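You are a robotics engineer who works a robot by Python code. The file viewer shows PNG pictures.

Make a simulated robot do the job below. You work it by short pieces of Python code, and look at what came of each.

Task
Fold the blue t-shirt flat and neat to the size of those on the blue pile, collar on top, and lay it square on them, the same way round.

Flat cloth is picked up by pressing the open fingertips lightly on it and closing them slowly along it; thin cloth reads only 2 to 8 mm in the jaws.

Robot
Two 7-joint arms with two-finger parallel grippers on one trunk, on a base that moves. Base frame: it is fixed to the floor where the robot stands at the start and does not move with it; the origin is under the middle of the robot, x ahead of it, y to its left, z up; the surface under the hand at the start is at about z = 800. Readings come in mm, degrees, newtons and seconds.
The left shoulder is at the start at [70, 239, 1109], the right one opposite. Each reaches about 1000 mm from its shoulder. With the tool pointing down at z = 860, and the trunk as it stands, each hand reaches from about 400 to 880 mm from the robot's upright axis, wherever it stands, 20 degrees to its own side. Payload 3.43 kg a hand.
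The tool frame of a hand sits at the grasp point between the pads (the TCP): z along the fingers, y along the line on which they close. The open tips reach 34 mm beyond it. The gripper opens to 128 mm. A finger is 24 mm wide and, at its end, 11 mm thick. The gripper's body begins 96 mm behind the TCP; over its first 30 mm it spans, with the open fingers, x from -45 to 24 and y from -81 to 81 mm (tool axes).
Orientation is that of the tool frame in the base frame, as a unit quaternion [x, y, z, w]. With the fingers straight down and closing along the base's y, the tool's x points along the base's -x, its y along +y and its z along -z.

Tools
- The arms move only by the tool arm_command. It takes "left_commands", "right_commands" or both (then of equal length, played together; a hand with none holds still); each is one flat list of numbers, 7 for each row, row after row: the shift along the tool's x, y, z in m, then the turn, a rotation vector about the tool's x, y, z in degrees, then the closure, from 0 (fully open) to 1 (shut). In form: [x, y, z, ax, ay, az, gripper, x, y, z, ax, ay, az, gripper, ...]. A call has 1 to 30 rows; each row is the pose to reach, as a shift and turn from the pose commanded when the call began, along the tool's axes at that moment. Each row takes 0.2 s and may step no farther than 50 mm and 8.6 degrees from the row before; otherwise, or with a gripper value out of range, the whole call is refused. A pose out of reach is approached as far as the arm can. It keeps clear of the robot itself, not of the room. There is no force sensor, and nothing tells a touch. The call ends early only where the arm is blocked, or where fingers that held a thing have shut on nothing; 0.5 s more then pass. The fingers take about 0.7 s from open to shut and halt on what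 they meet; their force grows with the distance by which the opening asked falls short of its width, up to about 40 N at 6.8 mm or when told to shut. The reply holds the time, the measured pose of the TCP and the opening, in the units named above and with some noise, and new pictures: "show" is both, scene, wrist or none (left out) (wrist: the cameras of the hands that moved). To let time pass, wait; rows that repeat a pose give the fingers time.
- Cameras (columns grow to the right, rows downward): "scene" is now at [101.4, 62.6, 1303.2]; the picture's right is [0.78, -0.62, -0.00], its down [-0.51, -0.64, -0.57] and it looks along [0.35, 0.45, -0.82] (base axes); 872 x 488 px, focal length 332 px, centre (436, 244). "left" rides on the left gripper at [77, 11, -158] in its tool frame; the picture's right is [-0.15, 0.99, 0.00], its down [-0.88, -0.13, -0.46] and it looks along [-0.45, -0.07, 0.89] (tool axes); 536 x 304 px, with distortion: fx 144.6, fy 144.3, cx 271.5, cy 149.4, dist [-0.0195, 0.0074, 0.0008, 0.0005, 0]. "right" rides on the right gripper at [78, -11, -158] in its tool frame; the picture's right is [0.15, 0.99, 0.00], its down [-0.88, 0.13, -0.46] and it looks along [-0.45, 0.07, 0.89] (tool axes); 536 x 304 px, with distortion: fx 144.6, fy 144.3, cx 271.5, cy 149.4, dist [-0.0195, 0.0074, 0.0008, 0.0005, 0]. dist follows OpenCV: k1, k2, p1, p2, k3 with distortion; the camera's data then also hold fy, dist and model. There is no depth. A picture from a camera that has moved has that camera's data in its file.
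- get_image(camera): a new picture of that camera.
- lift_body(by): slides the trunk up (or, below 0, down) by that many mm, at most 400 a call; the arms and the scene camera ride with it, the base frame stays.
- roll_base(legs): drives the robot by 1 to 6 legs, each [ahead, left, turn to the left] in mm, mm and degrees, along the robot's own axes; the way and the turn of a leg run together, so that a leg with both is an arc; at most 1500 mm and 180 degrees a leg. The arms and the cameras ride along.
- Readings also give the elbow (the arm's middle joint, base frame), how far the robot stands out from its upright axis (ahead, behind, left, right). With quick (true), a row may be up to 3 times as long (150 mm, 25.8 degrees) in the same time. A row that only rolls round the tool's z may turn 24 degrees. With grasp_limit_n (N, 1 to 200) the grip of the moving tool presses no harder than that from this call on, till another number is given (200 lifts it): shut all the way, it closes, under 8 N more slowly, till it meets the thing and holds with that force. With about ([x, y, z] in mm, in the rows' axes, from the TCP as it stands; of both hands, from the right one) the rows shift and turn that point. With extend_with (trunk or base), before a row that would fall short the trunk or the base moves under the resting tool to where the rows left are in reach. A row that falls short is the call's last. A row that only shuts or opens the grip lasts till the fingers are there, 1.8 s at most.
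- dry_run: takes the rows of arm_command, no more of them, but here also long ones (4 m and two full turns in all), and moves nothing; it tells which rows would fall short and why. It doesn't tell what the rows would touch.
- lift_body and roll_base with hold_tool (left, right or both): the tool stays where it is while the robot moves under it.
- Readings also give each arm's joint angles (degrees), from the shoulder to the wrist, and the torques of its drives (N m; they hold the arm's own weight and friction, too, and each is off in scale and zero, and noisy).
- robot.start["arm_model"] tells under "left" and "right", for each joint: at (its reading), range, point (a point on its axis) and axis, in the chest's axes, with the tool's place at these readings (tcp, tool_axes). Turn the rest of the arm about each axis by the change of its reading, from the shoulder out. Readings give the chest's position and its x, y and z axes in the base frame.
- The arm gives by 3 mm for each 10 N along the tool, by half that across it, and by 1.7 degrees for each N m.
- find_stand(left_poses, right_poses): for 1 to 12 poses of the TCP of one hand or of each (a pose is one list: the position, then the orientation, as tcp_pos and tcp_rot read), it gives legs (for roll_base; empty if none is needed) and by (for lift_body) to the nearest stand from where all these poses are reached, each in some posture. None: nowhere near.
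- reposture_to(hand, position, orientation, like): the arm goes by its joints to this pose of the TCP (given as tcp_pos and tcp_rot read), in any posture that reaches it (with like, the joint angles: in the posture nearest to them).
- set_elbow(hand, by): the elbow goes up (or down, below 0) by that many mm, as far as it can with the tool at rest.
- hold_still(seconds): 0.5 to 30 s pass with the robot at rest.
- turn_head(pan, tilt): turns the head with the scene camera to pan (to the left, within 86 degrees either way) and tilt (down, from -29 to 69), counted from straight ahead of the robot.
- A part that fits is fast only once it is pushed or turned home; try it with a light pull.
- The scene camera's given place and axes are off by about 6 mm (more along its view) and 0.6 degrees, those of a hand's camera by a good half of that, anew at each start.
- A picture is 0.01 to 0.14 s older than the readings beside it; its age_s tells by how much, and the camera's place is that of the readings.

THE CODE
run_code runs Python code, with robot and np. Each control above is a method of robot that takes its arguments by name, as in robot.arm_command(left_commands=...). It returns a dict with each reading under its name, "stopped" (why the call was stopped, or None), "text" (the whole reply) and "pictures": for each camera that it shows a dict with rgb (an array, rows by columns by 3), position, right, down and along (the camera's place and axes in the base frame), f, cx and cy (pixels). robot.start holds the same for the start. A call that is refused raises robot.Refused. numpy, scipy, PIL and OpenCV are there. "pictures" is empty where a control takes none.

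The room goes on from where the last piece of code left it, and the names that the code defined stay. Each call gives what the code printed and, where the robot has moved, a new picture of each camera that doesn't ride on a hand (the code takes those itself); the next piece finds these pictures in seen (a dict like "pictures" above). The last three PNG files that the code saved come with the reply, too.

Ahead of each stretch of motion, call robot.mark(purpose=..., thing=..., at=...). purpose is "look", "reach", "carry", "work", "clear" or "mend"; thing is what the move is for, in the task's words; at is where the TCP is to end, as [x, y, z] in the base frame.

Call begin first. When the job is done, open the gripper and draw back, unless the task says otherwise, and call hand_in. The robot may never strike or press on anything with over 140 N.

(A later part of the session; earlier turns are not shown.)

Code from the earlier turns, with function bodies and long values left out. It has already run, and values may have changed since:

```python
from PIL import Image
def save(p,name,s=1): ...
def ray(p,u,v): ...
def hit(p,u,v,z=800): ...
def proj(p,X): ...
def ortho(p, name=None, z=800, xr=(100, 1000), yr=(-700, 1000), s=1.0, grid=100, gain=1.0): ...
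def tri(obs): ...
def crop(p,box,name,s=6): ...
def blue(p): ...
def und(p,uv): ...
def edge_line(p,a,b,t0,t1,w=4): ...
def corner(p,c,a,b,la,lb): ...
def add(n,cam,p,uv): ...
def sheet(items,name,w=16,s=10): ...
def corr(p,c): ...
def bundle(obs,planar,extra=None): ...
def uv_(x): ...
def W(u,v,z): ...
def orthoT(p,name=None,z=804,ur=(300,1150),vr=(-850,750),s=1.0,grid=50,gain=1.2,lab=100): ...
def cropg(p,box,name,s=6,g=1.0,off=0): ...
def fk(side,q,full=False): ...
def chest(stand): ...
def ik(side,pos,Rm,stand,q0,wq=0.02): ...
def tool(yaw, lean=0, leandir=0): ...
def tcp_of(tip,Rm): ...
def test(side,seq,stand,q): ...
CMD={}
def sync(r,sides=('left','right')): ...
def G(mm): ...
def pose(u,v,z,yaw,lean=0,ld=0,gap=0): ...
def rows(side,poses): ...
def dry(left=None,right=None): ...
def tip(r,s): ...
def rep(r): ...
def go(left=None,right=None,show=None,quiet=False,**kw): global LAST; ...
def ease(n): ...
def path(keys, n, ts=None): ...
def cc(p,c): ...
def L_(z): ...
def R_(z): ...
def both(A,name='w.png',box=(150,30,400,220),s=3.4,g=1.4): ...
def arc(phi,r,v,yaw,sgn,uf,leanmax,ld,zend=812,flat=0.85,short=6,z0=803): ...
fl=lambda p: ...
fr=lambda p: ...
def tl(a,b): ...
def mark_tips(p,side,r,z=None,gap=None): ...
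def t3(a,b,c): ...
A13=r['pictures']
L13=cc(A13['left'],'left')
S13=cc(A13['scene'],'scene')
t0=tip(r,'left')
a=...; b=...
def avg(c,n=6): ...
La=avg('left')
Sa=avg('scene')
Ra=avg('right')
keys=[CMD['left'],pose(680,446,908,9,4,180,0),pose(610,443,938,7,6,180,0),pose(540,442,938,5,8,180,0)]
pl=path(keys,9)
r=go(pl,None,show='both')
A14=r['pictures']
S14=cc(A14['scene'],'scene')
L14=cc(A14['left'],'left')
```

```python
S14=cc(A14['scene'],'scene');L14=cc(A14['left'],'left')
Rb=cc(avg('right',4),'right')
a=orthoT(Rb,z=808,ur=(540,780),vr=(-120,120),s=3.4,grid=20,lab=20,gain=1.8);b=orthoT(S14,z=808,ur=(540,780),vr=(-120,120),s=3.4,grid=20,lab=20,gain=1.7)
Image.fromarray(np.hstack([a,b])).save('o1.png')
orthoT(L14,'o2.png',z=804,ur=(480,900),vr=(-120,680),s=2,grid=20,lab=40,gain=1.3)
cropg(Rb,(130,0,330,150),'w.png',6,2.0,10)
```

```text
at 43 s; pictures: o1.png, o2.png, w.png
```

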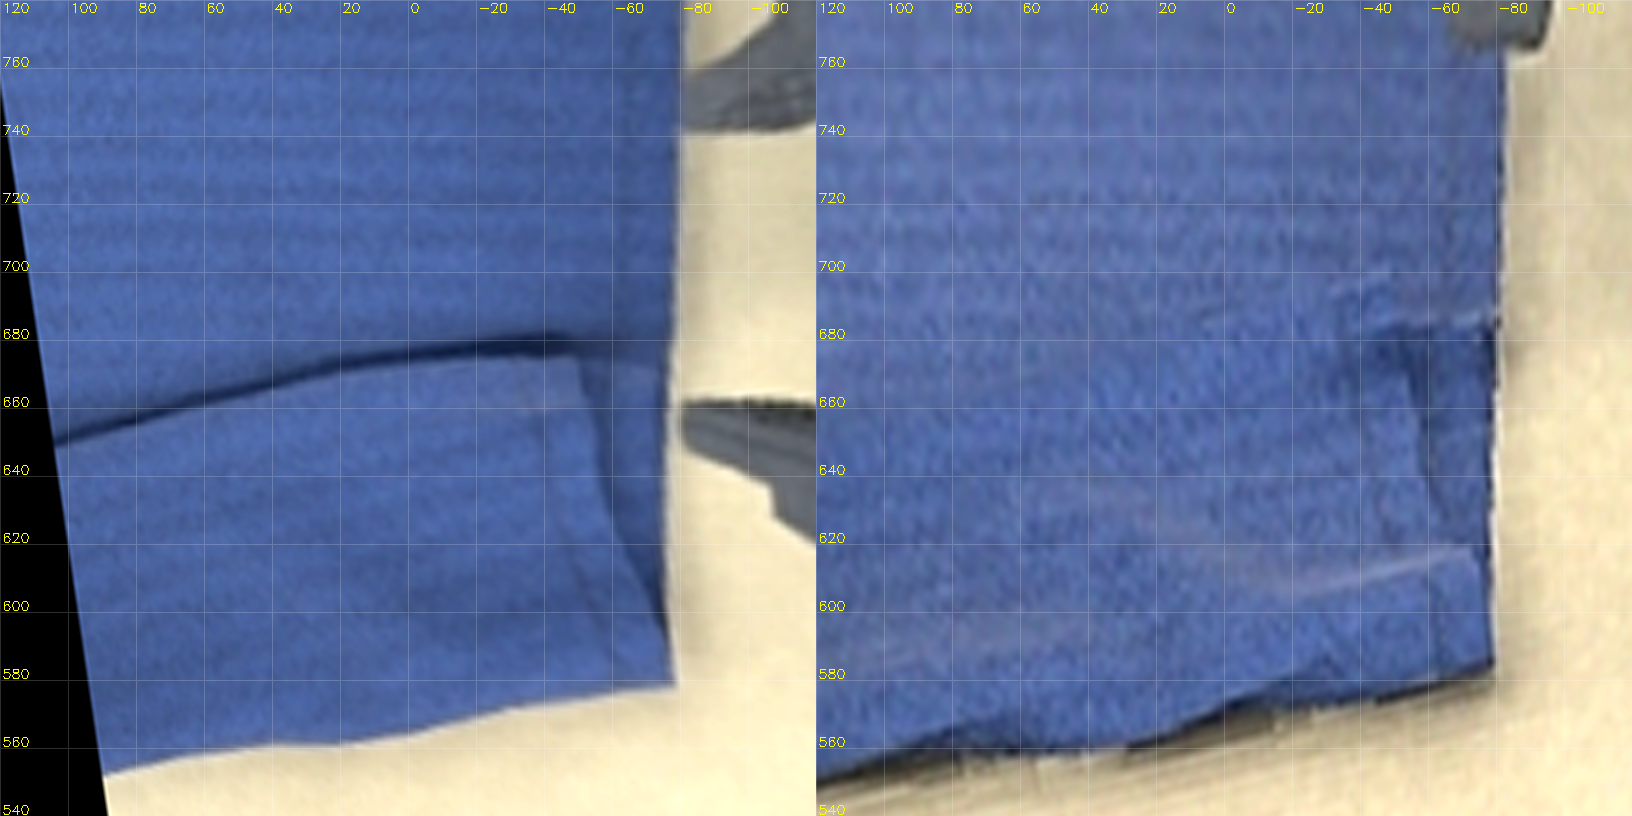

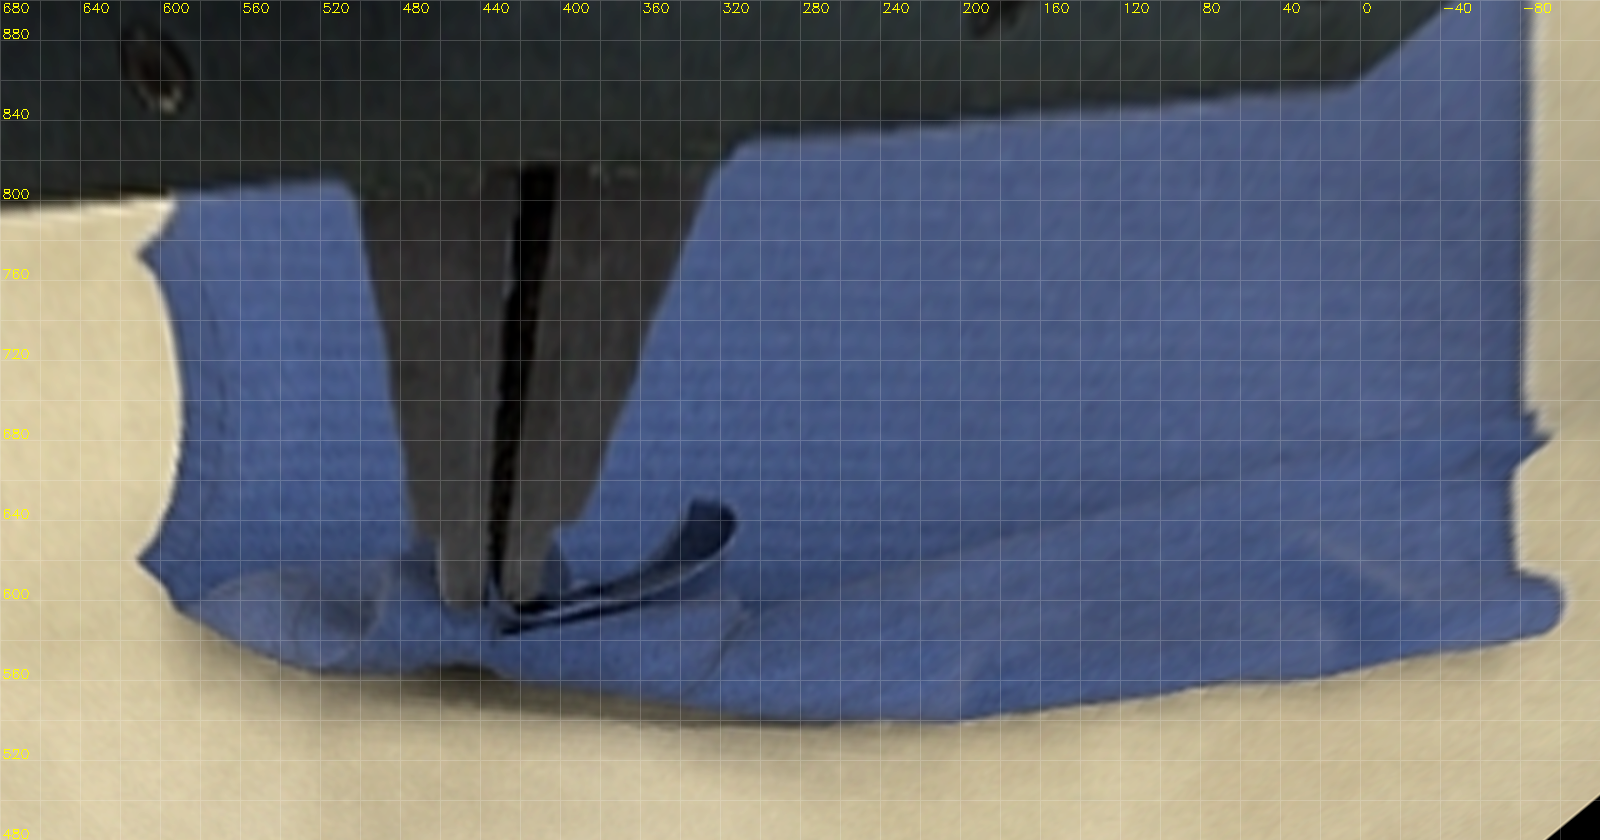

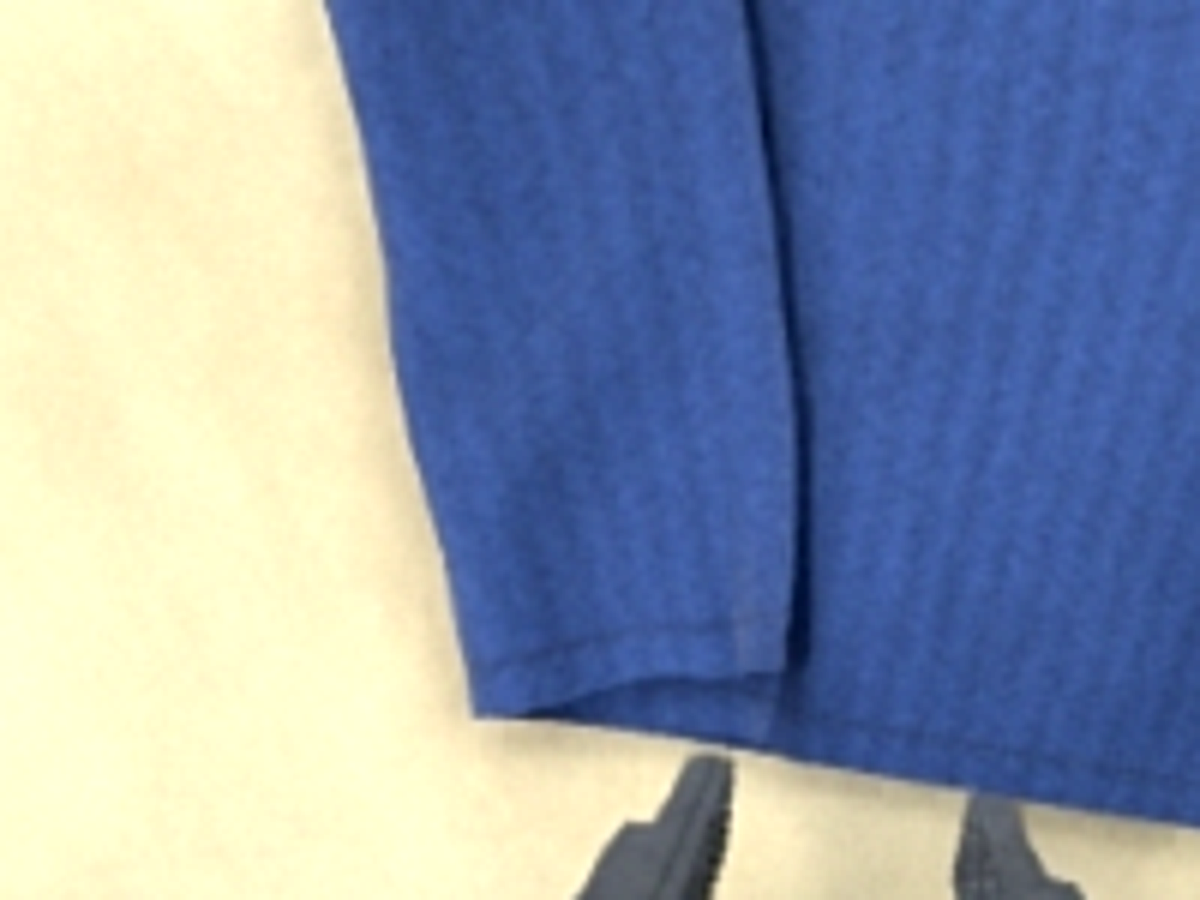

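```python
robot.mark(purpose='mend',thing='near shoulder fold of the blue t-shirt',at=list(pose(490,440,868,5,12,180)[0]))
keys=[CMD['left'],pose(512,441,905,5,10,180,0),pose(490,440,868,5,12,180,0)]
r=go(path(keys,5),None,show='both');A15=r['pictures']
orthoT(cc(A15['left'],'left'),'o2.png',z=804,ur=(420,840),vr=(-120,680),s=2,grid=20,lab=40,gain=1.3)
cropg(A15['scene'],(150,40,650,300),'c1.png',3,1.4)
```

```text
left tip [489.  440.  869.6] err [-1.   0.   1.5] gap 2.7 q [106. 106. -97. 133.  84. -90.  47.] tq [3.74, -4.55, 5.8, -0.66, -0.24, 0.33, -0.23] el [ 163.  640. 1080.]
right tip [699.5 -66.4 885.4] err [-0.5 -0.3  0.4] gap 54.8 q [ 104.   -9. -111.   53.  -65.   80.  -49.] tq [24.75, 2.17, 8.63, -3.46, 0.51, -0.08, 0.12] el [ 424. -266. 1198.]
at 45 s; pictures: scene, o2.png, c1.png
```

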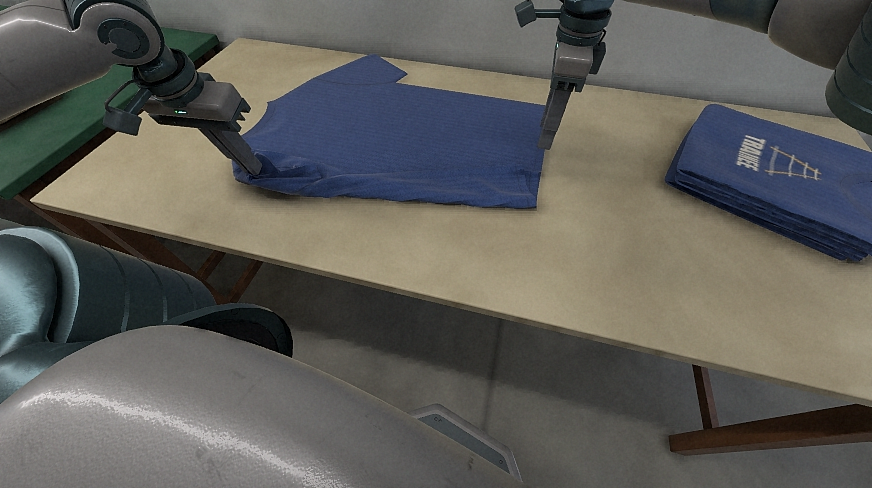

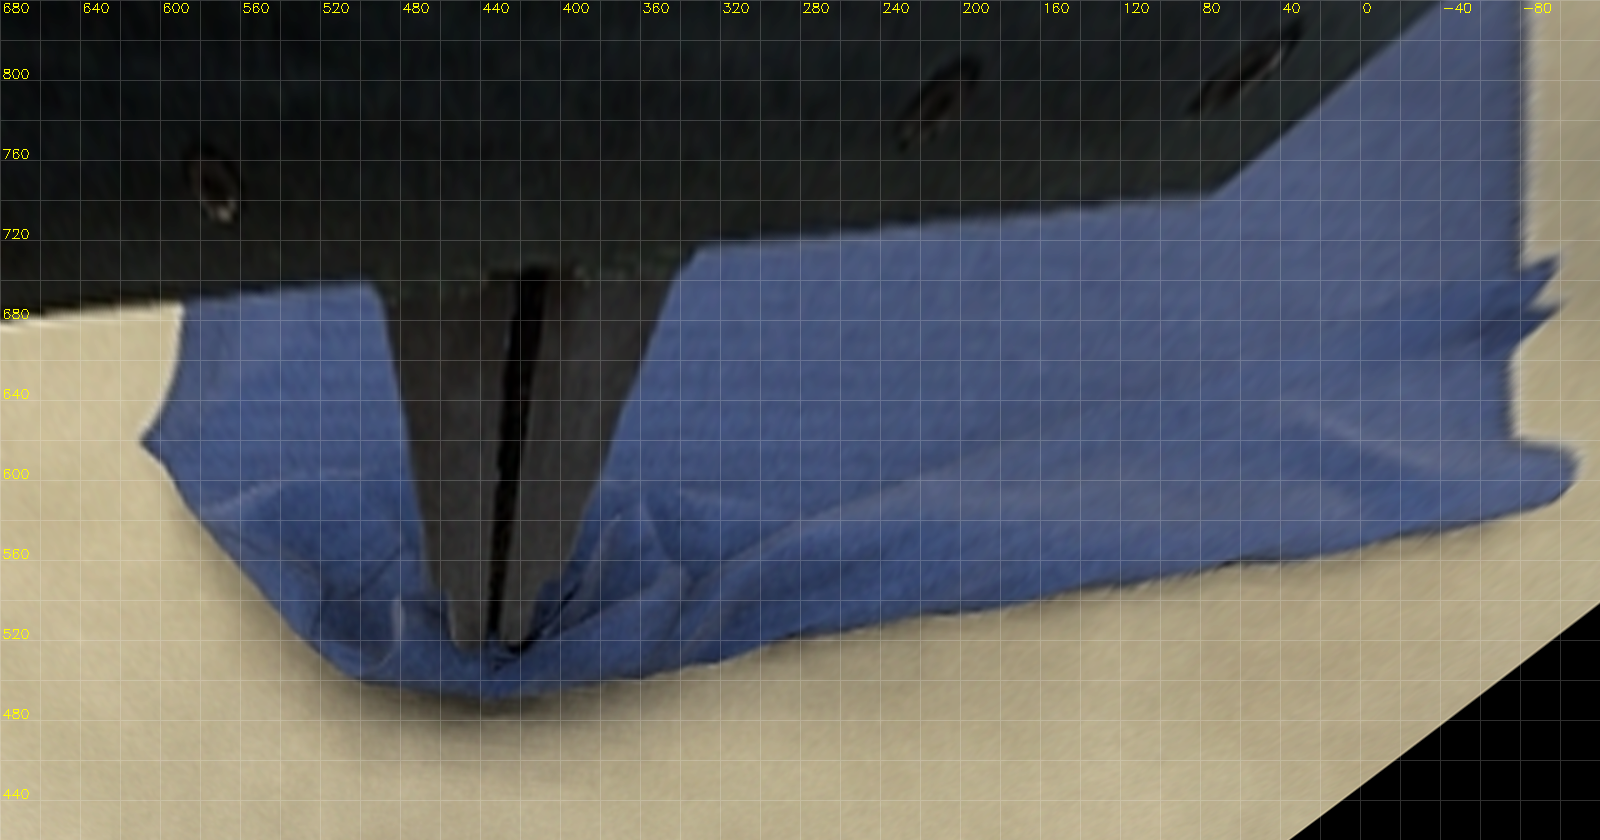

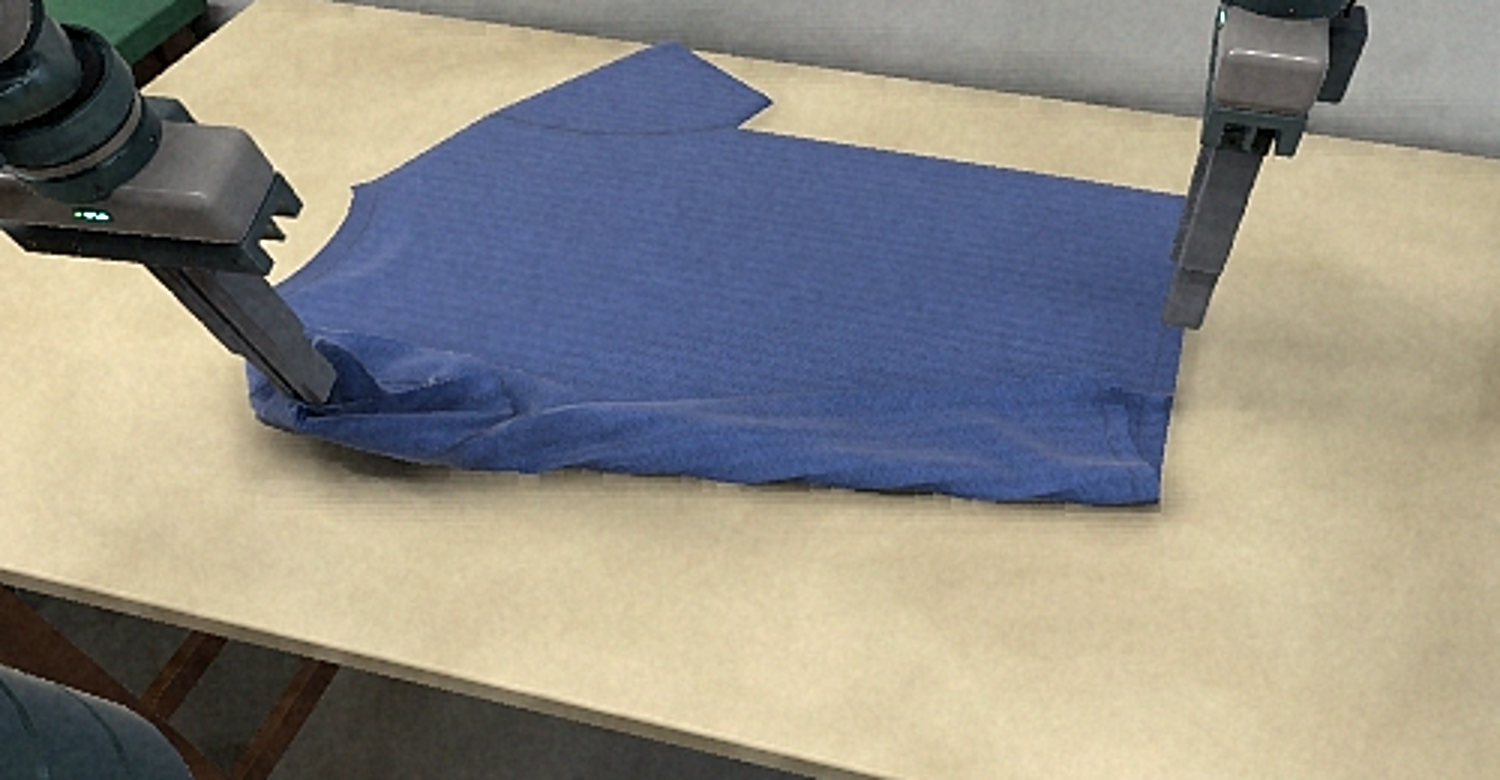

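```python
robot.mark(purpose='mend',thing='near side fold of the blue t-shirt',at=list(pose(704,458,818,5,8,0)[0]))
keys=[CMD['left'],pose(530,445,885,5,9,180,0),pose(575,451,890,5,5,180,0),pose(620,455,874,5,0,0,0),pose(665,458,845,5,4,0,0),pose(704,458,818,5,8,0,0)]
r=go(path(keys,13),None,show='both');A16=r['pictures']
cropg(A16['left'],(120,30,420,220),'w.png',4,1.7)
orthoT(cc(A16['scene'],'scene'),'o1.png',z=805,ur=(500,1000),vr=(-150,700),s=1.8,lab=50,gain=1.4)
```

```text
left tip [703.2 458.5 820.1] err [-0.9  0.6  2.1] gap 2.7 q [  97.   69. -102.   74.   96.  -92.   25.] tq [22.42, -2.12, 6.77, -1.91, 0.14, 0.05, -0.21] el [ 408.  540. 1120.]
right tip [699.5 -66.2 885.8] err [-0.7 -0.2  0.8] gap 54.8 q [ 104.   -8. -111.   53.  -65.   80.  -48.] tq [24.44, 3.51, 9.88, -4.62, 0.55, 0.06, -0.09] el [ 423. -267. 1199.]
at 48 s; pictures: scene, w.png, o1.png
```

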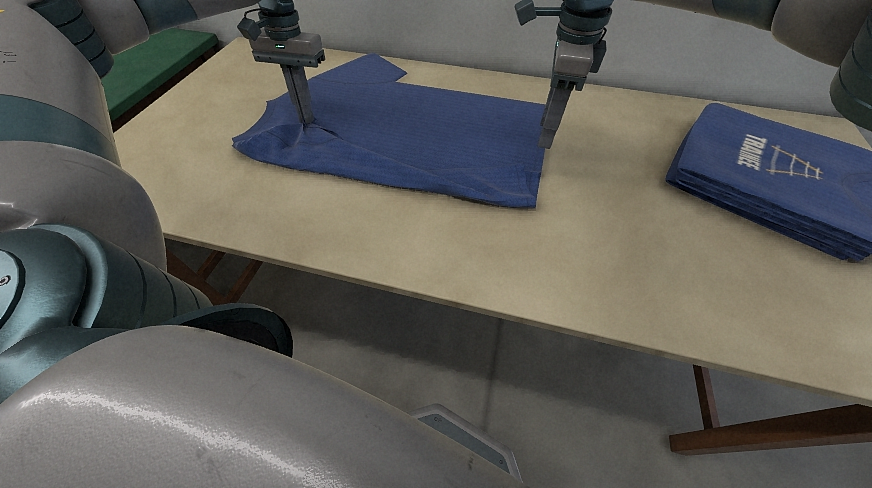

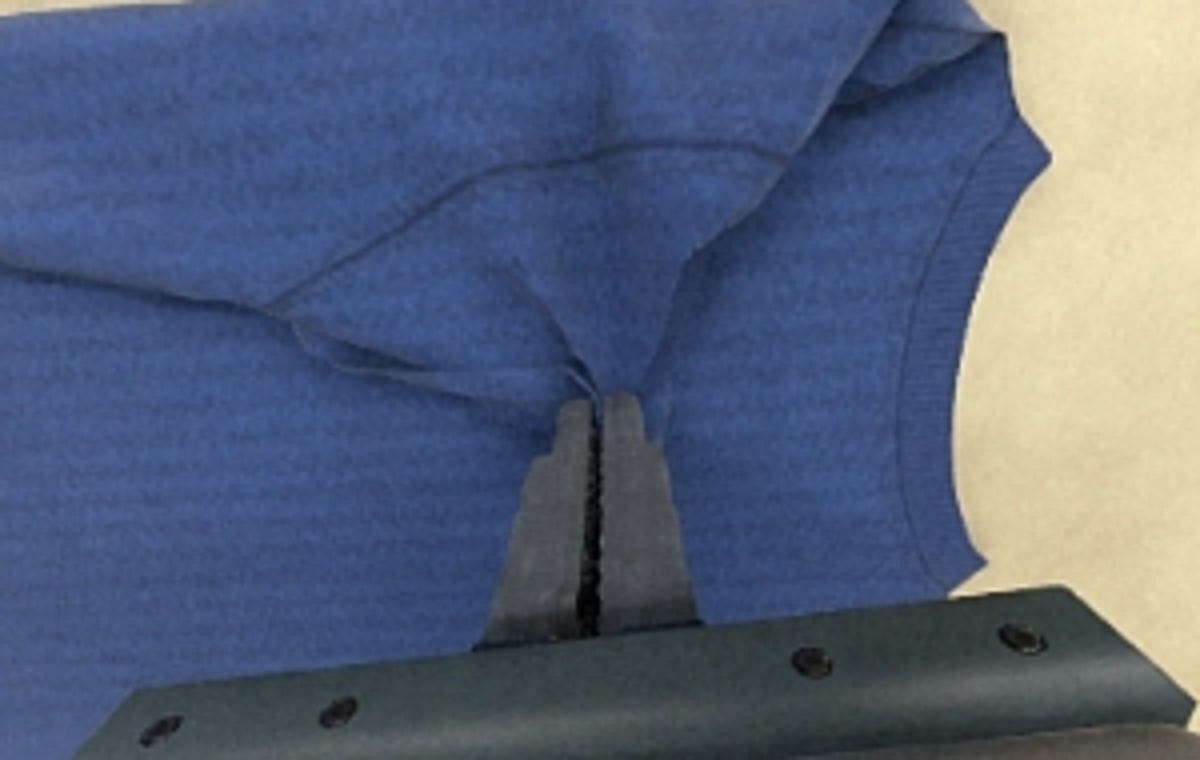

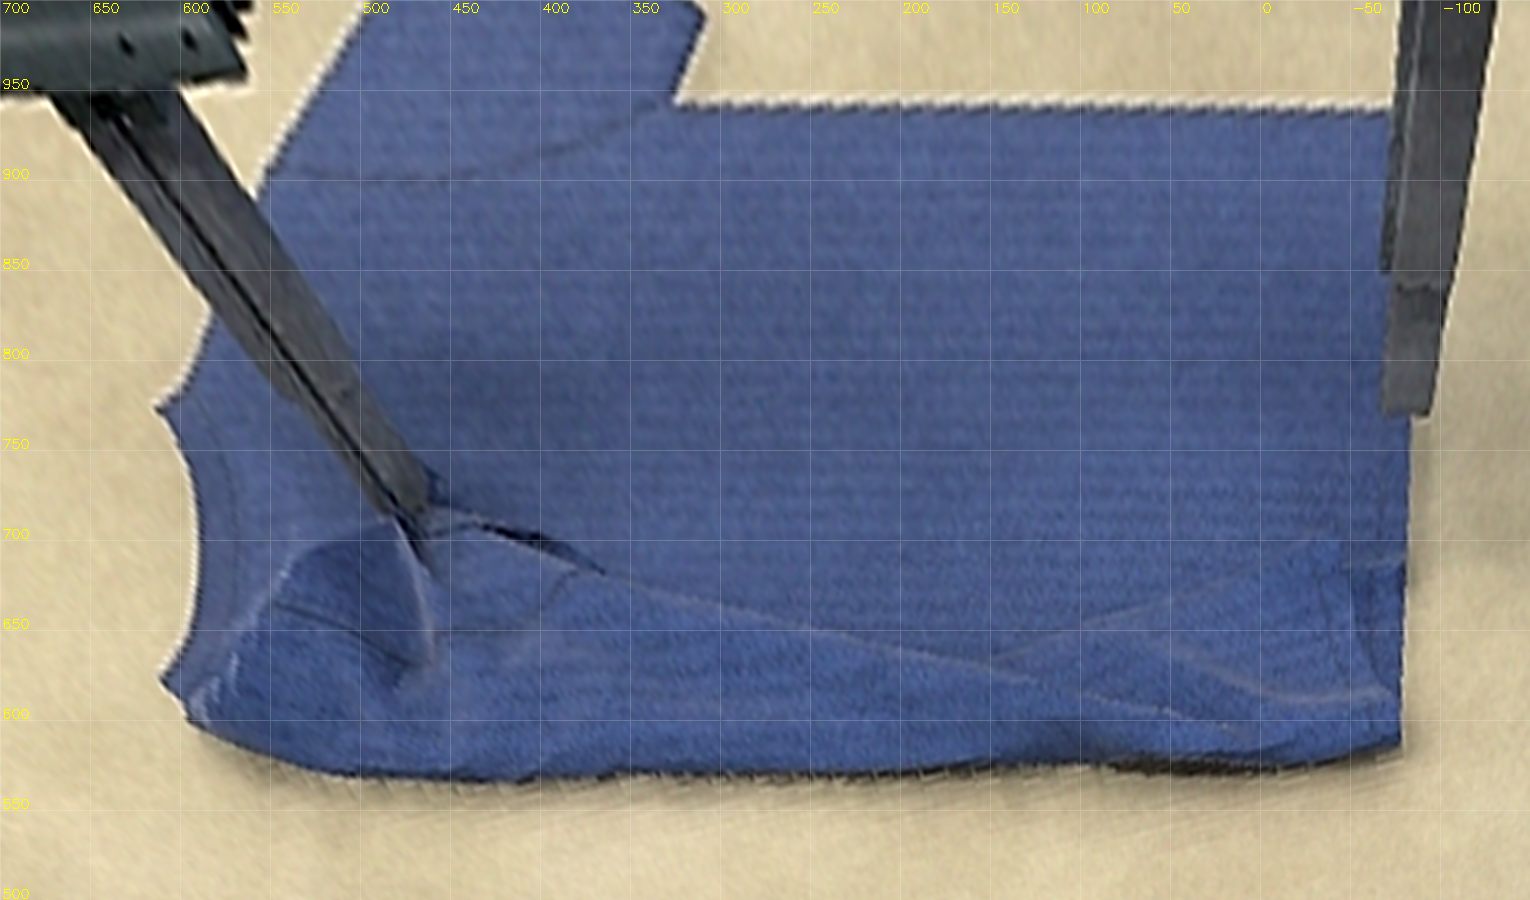

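```python
robot.mark(purpose='mend',thing='near hem corner of the blue t-shirt',at=list(pose(672,-36,840,-90)[0]))
r=go(None,path([CMD['right'],pose(674,-38,842,-90,0,0,42)],4),show='both');A17=r['pictures']
R17=cc(avg('right',4),'right');S17=cc(avg('scene',4),'scene')
a=orthoT(R17,z=810,ur=(560,760),vr=(-110,90),s=4,grid=20,lab=20,gain=2.0);b=orthoT(S17,z=810,ur=(560,760),vr=(-110,90),s=4,grid=20,lab=20,gain=1.9)
Image.fromarray(np.hstack([a,b])).save('o1.png')
cropg(R17,(170,0,370,170),'w.png',6,2.4,10)
cropg(S17,(440,130,580,220),'c1.png',10,2.2,10)
```

```text
left tip [703.3 458.3 820. ] err [-0.8  0.3  2. ] gap 2.7 q [  97.   69. -102.   74.   96.  -92.   25.] tq [23.26, -1.53, 6.43, -1.43, -0.05, 0.1, -0.19] el [ 408.  540. 1120.]
right tip [673.7 -38.4 842.3] err [-0.2 -0.3  0.3] gap 41.9 q [ 103.   -9. -112.   60.  -67.   76.  -42.] tq [22.88, 3.18, 9.14, -2.6, 0.44, -0.08, 0.14] el [ 426. -265. 1185.]
at 49 s; pictures: scene, o1.png, w.png, c1.png
```

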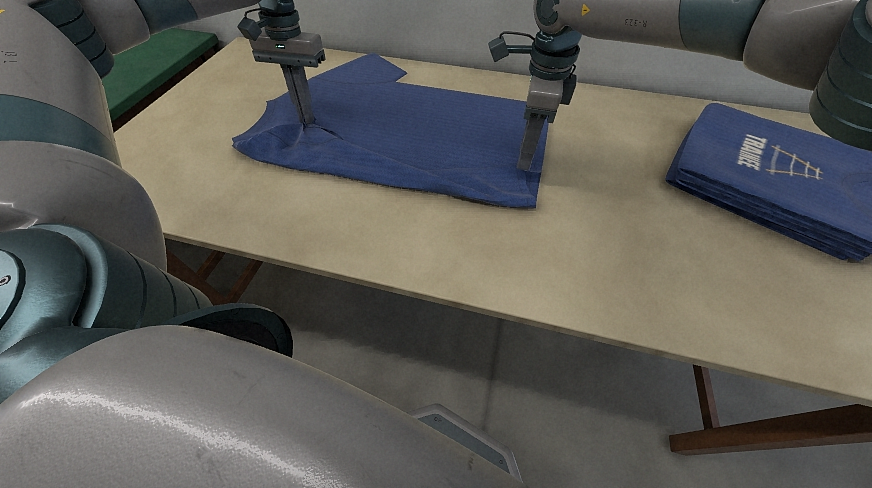

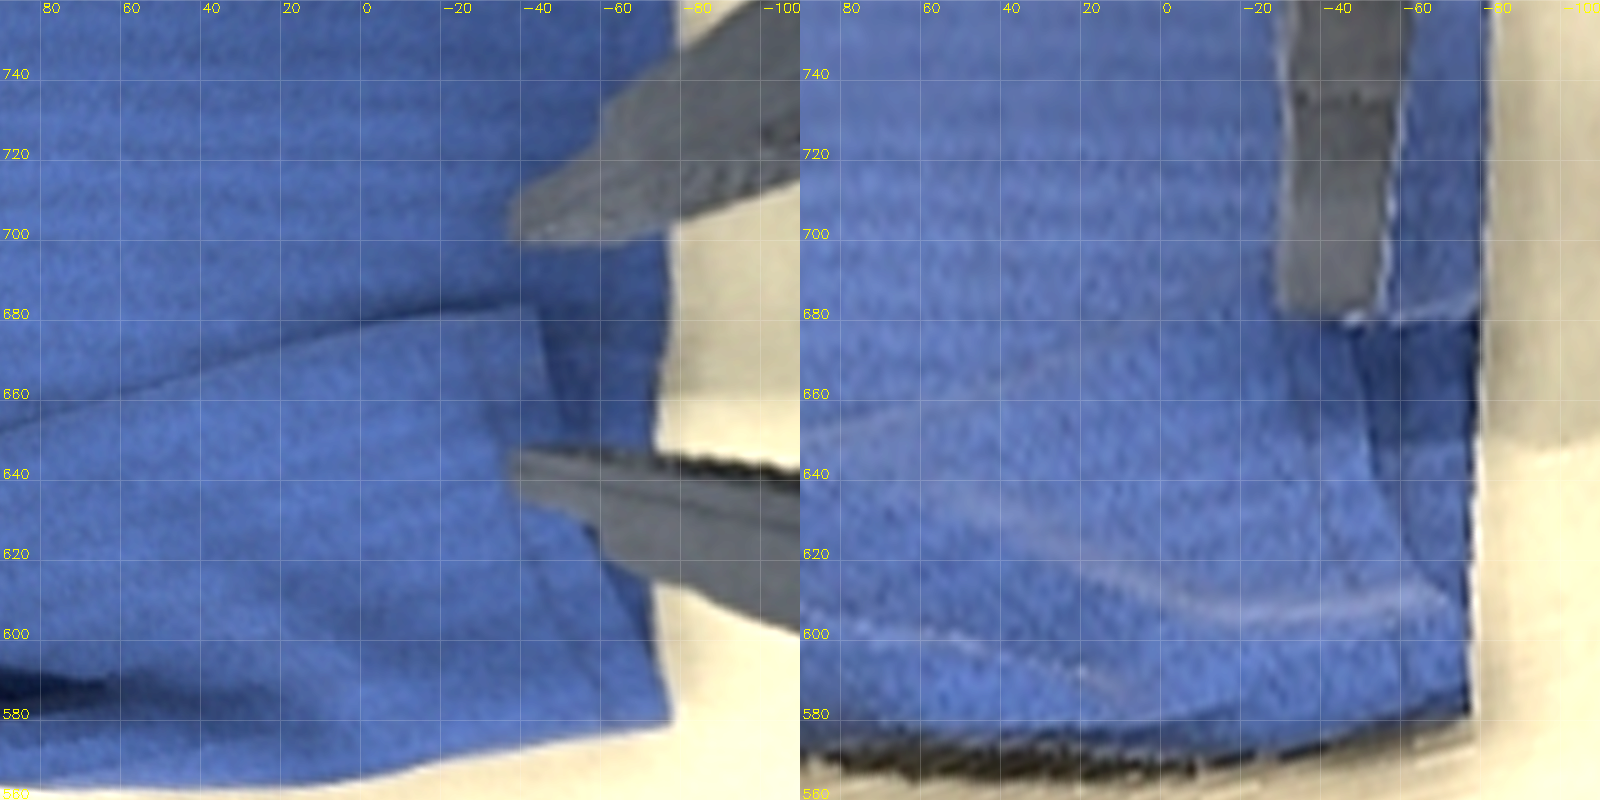

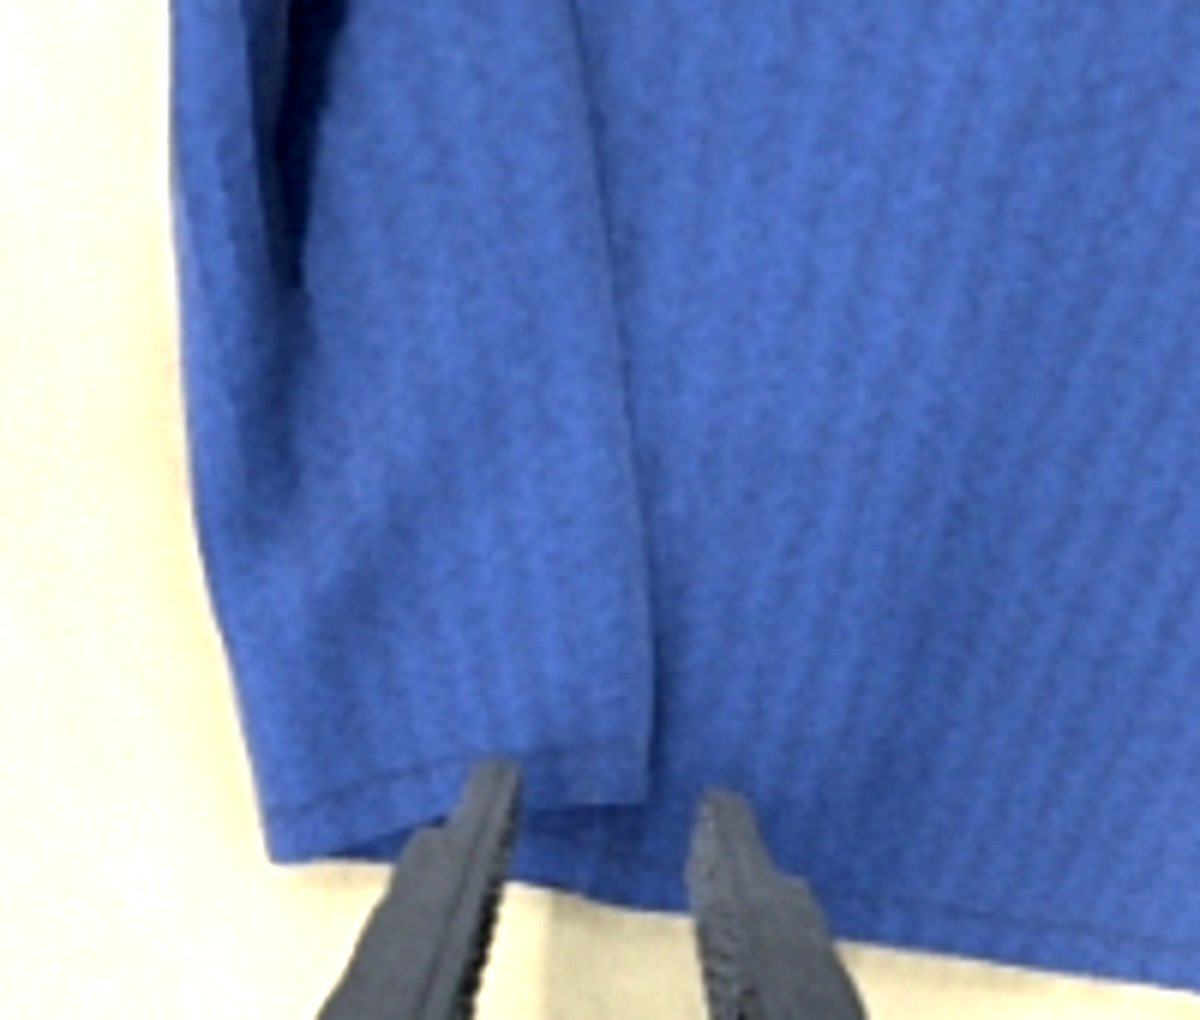

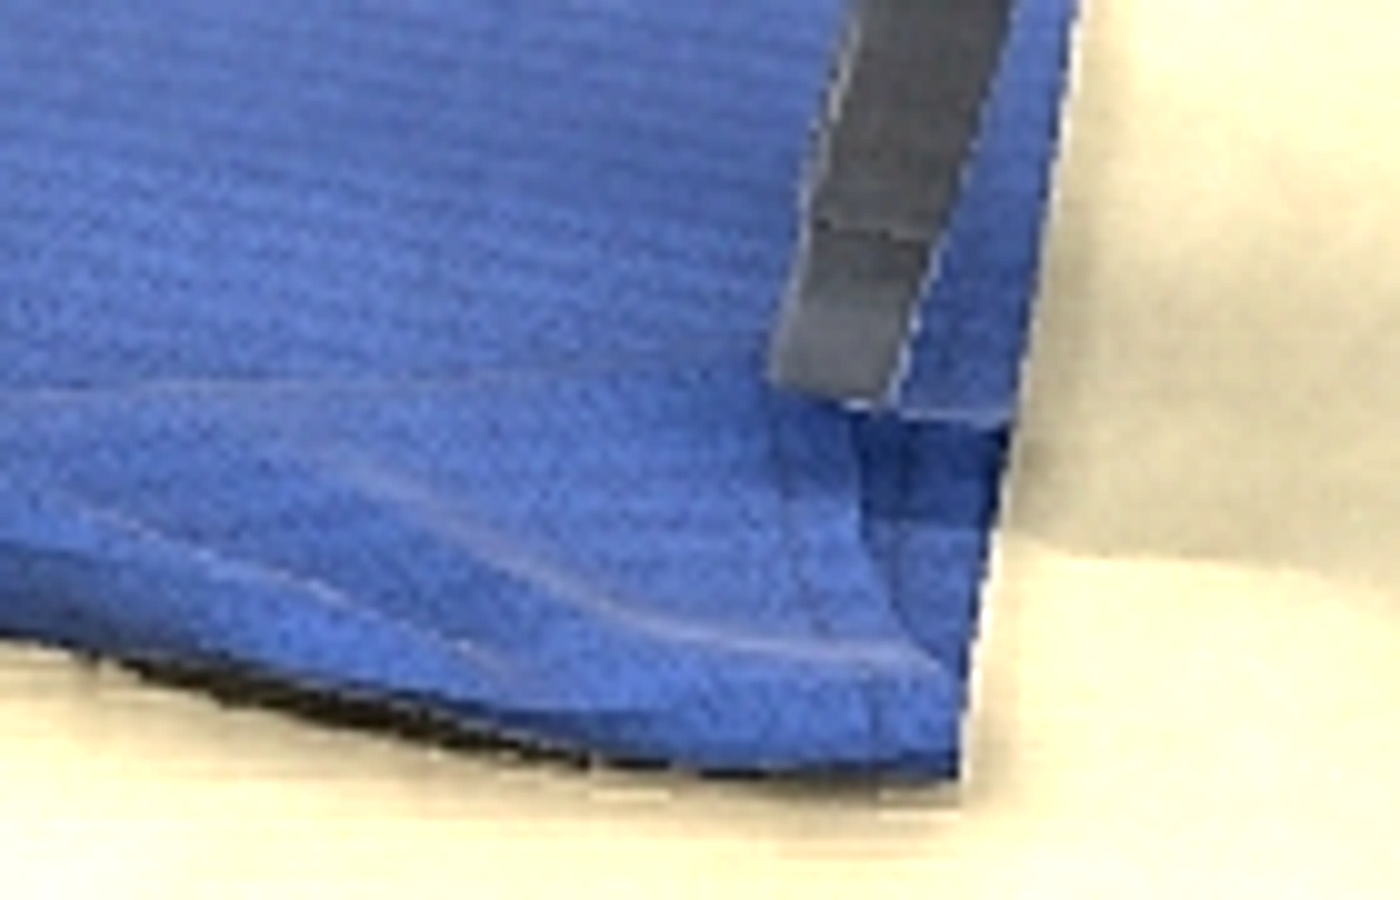

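```python
robot.mark(purpose='mend',thing='near flap edge of the blue t-shirt',at=list(pose(647,14,804.5,-90)[0]))
pr=path([CMD['right'],pose(666,8,826,-84,0,0,42),pose(666,14,808,-80,0,0,42)],5)
r=go(None,pr)
for z in (806,804.5):
    r=go(None,[pose(666,14,z,-80,0,0,42)])
R18=robot.get_image(camera='right')['pictures']['right'];cropg(R18,(190,50,350,170),'w.png',7,2.4,10)
```

```text
left tip [703.3 458.4 820. ] err [-0.8  0.4  2. ] gap 2.7 q [  97.   69. -102.   74.   96.  -92.   25.] tq [22.71, -2.17, 6.5, -1.93, 0.03, 0.05, -0.25] el [ 408.  540. 1120.]
right tip [666.1  13.7 808. ] err [ 0.  -0.3  0. ] gap 41.9 q [  99.  -15. -112.   56.  -69.   75.  -49.] tq [22.31, 3.28, 9.39, -3.06, 0.46, -0.04, 0.23] el [ 430. -224. 1157.]
left tip [703.3 458.4 820. ] err [-0.8  0.4  2. ] gap 2.7 q [  97.   69. -102.   74.   96.  -92.   25.] tq [23.15, -1.69, 6.65, -1.43, 0.01, 0.12, -0.2] el [ 408.  540. 1120.]
right tip [665.6  13.4 806.5] err [-0.5 -0.5  0.5] gap 41.6 q [  99.  -14. -112.   56.  -69.   75.  -49.] tq [21.82, 2.63, 8.21, -2.68, 0.46, -0.02, 0.27] el [ 430. -225. 1156.]
left tip [703.2 458.4 820.1] err [-0.9  0.5  2.1] gap 2.7 q [  97.   69. -102.   74.   96.  -92.   25.] tq [23.08, -2.03, 6.54, -1.63, 0.0, 0.09, -0.19] el [ 408.  540. 1120.]
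right tip [665.9  13.6 805.7] err [-0.2 -0.3  1.2] gap 41.9 q [  99.  -15. -112.   56.  -69.   75.  -49.] tq [22.44, 3.06, 8.93, -3.22, 0.57, 0.1, 0.06] el [ 430. -223. 1155.]
at 52 s; pictures: scene, w.png
```

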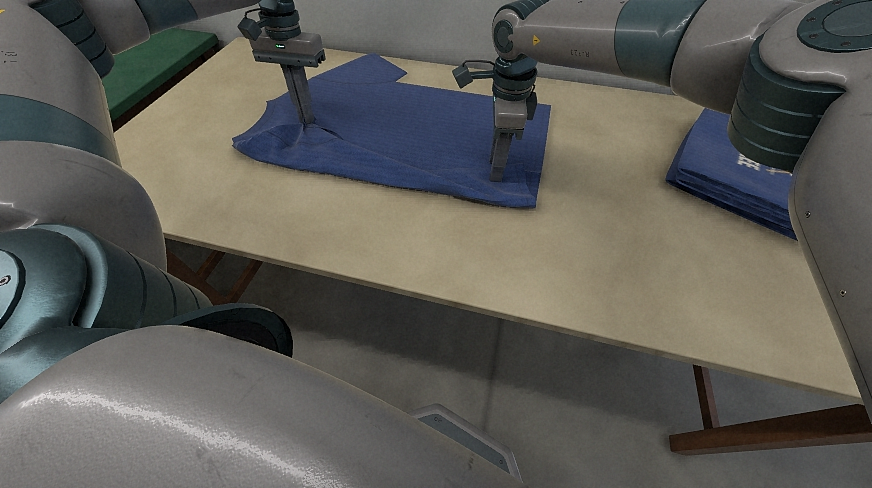

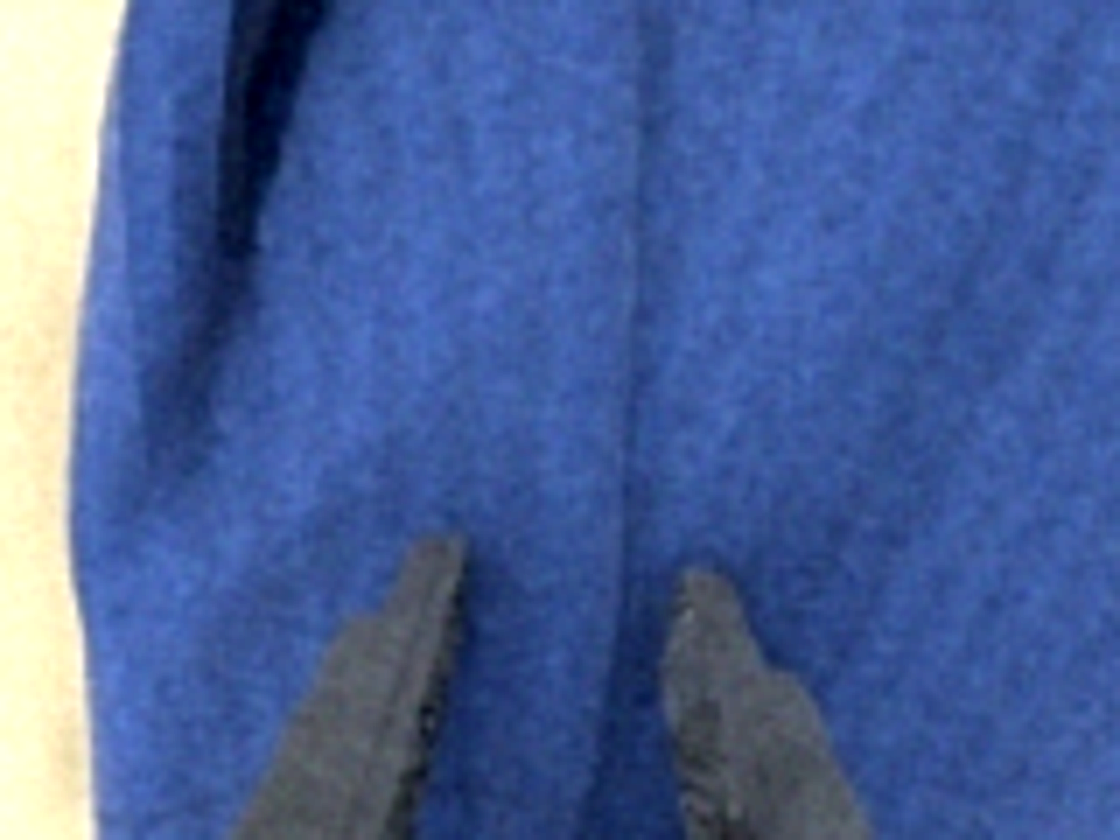

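```python
robot.mark(purpose='mend',thing='near flap edge of the blue t-shirt',at=list(pose(640,5,830,-82)[0]))
c10,s10=np.cos(np.radians(10)),np.sin(np.radians(10))
pr=[pose(666-c10*(42-max(g,4))/2,14-s10*(42-max(g,4))/2,804.3,-80,0,0,g) for g in [36,30,24,18,12,0,0,0]]
pr+=[pose(646,9,812,-81),pose(640,4,828,-82)]
r=go(None,pr,show='both');A19=r['pictures']
cropg(A19['right'],(170,20,370,170),'w.png',6,2.2,10)
cropg(A19['scene'],(400,120,580,230),'c1.png',8,2.0,10)
```

```text
left tip [703.3 458.3 820.2] err [-0.8  0.3  2.2] gap 2.7 q [  97.   69. -102.   74.   96.  -92.   25.] tq [22.36, -2.04, 6.3, -1.71, 0.0, 0.08, -0.24] el [ 408.  540. 1120.]
right tip [639.2   3.4 828.4] err [-0.9 -0.6  0.4] gap 3.0 q [ 102.  -10. -111.   66.  -69.   74.  -42.] tq [23.47, 3.37, 9.85, -3.37, 0.51, 0.07, 0.15] el [ 427. -254. 1183.]
at 55 s; pictures: scene, w.png, c1.png
```

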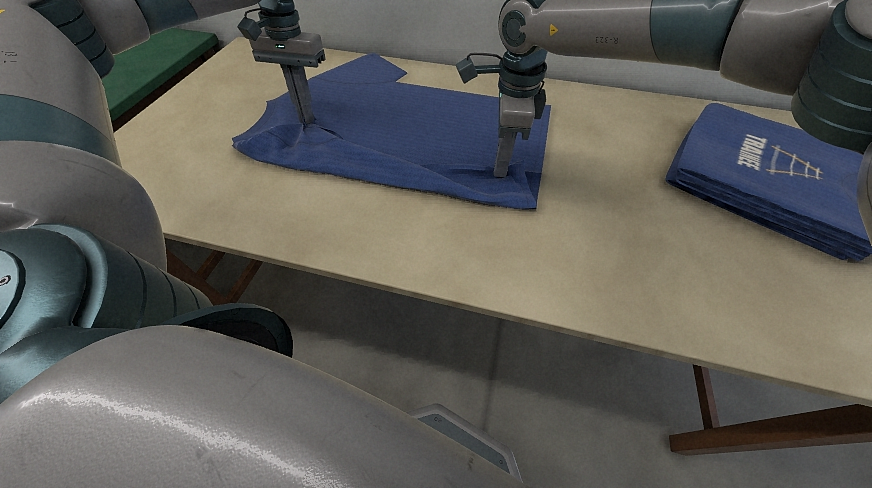

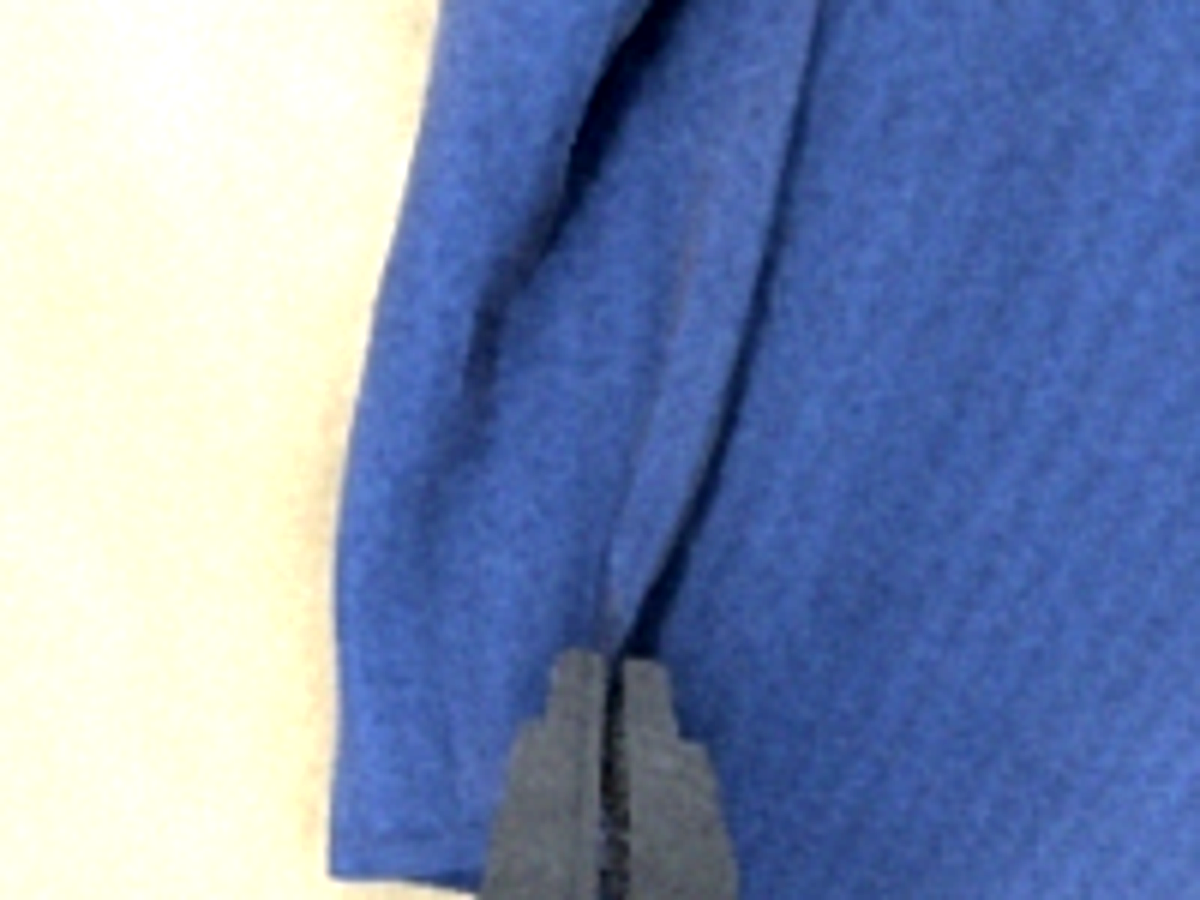

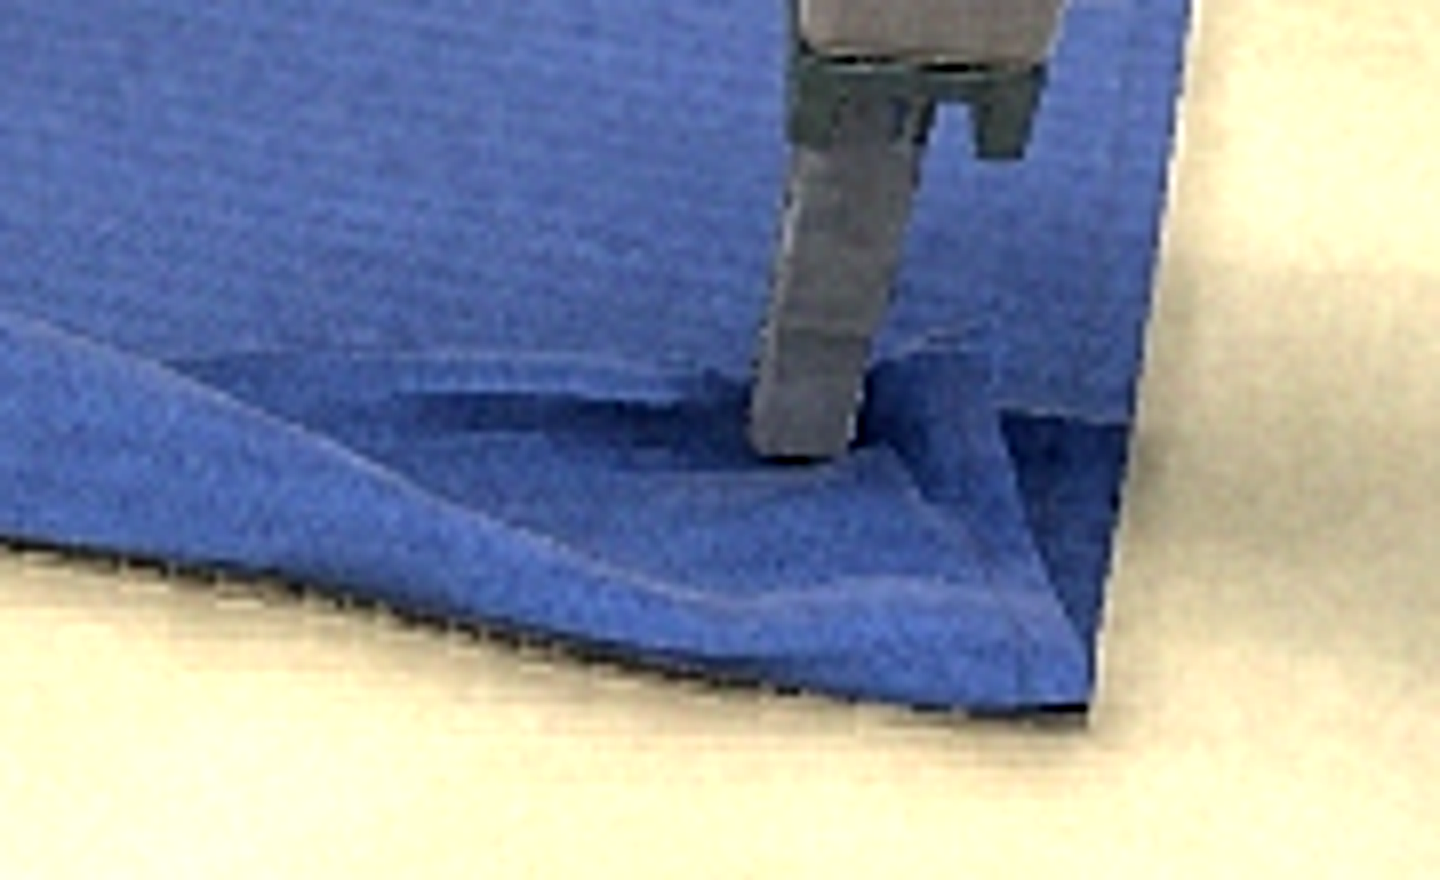

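```python
kl=[CMD['left'],pose(640,457,876,4,3,0),pose(570,456,942,3,3,180),pose(505,456,937,2,8,180),pose(455,456,905,0,12,180)]
kr=[CMD['right'],pose(604,-10,850,-86),pose(566,-23,878,-90),pose(532,-27,875,-90,6,180),pose(503,-29,857,-90,12,180)]
ts=[0,.27,.56,.79,1]
pl=path(kl,14,ts);pr=path(kr,14,ts)
dry(left=pl,right=pr)
robot.mark(purpose='mend',thing='near side of the blue t-shirt',at=list(kl[-1][0]))
r=go(pl,pr,show='both');A20=r['pictures']
orthoT(cc(A20['left'],'left'),'o2.png',z=804,ur=(400,820),vr=(-120,680),s=2,grid=20,lab=40,gain=1.3)
cropg(A20['scene'],(150,40,650,300),'c1.png',3,1.4)
cropg(A20['right'],(130,0,430,200),'w.png',4,1.8,10)
```

```text
every row is in reach
left tip [454.2 456.1 906.5] err [-0.9 -0.   1.4] gap 2.7 q [ 113.  110.  -93.  135.   90. -100.   40.] tq [2.59, -7.17, 5.93, -1.39, -0.32, 0.06, -0.2] el [ 136.  640. 1059.]
right tip [501.8 -29.1 857.1] err [-1.1 -0.1  0.1] gap 3.0 q [ 117.   -0. -115.  112.  -85.   58.    2.] tq [18.05, 4.31, 8.94, -2.45, 0.36, 0.17, 0.17] el [ 387. -321. 1288.]
at 59 s; pictures: scene, o2.png, c1.png, w.png
```

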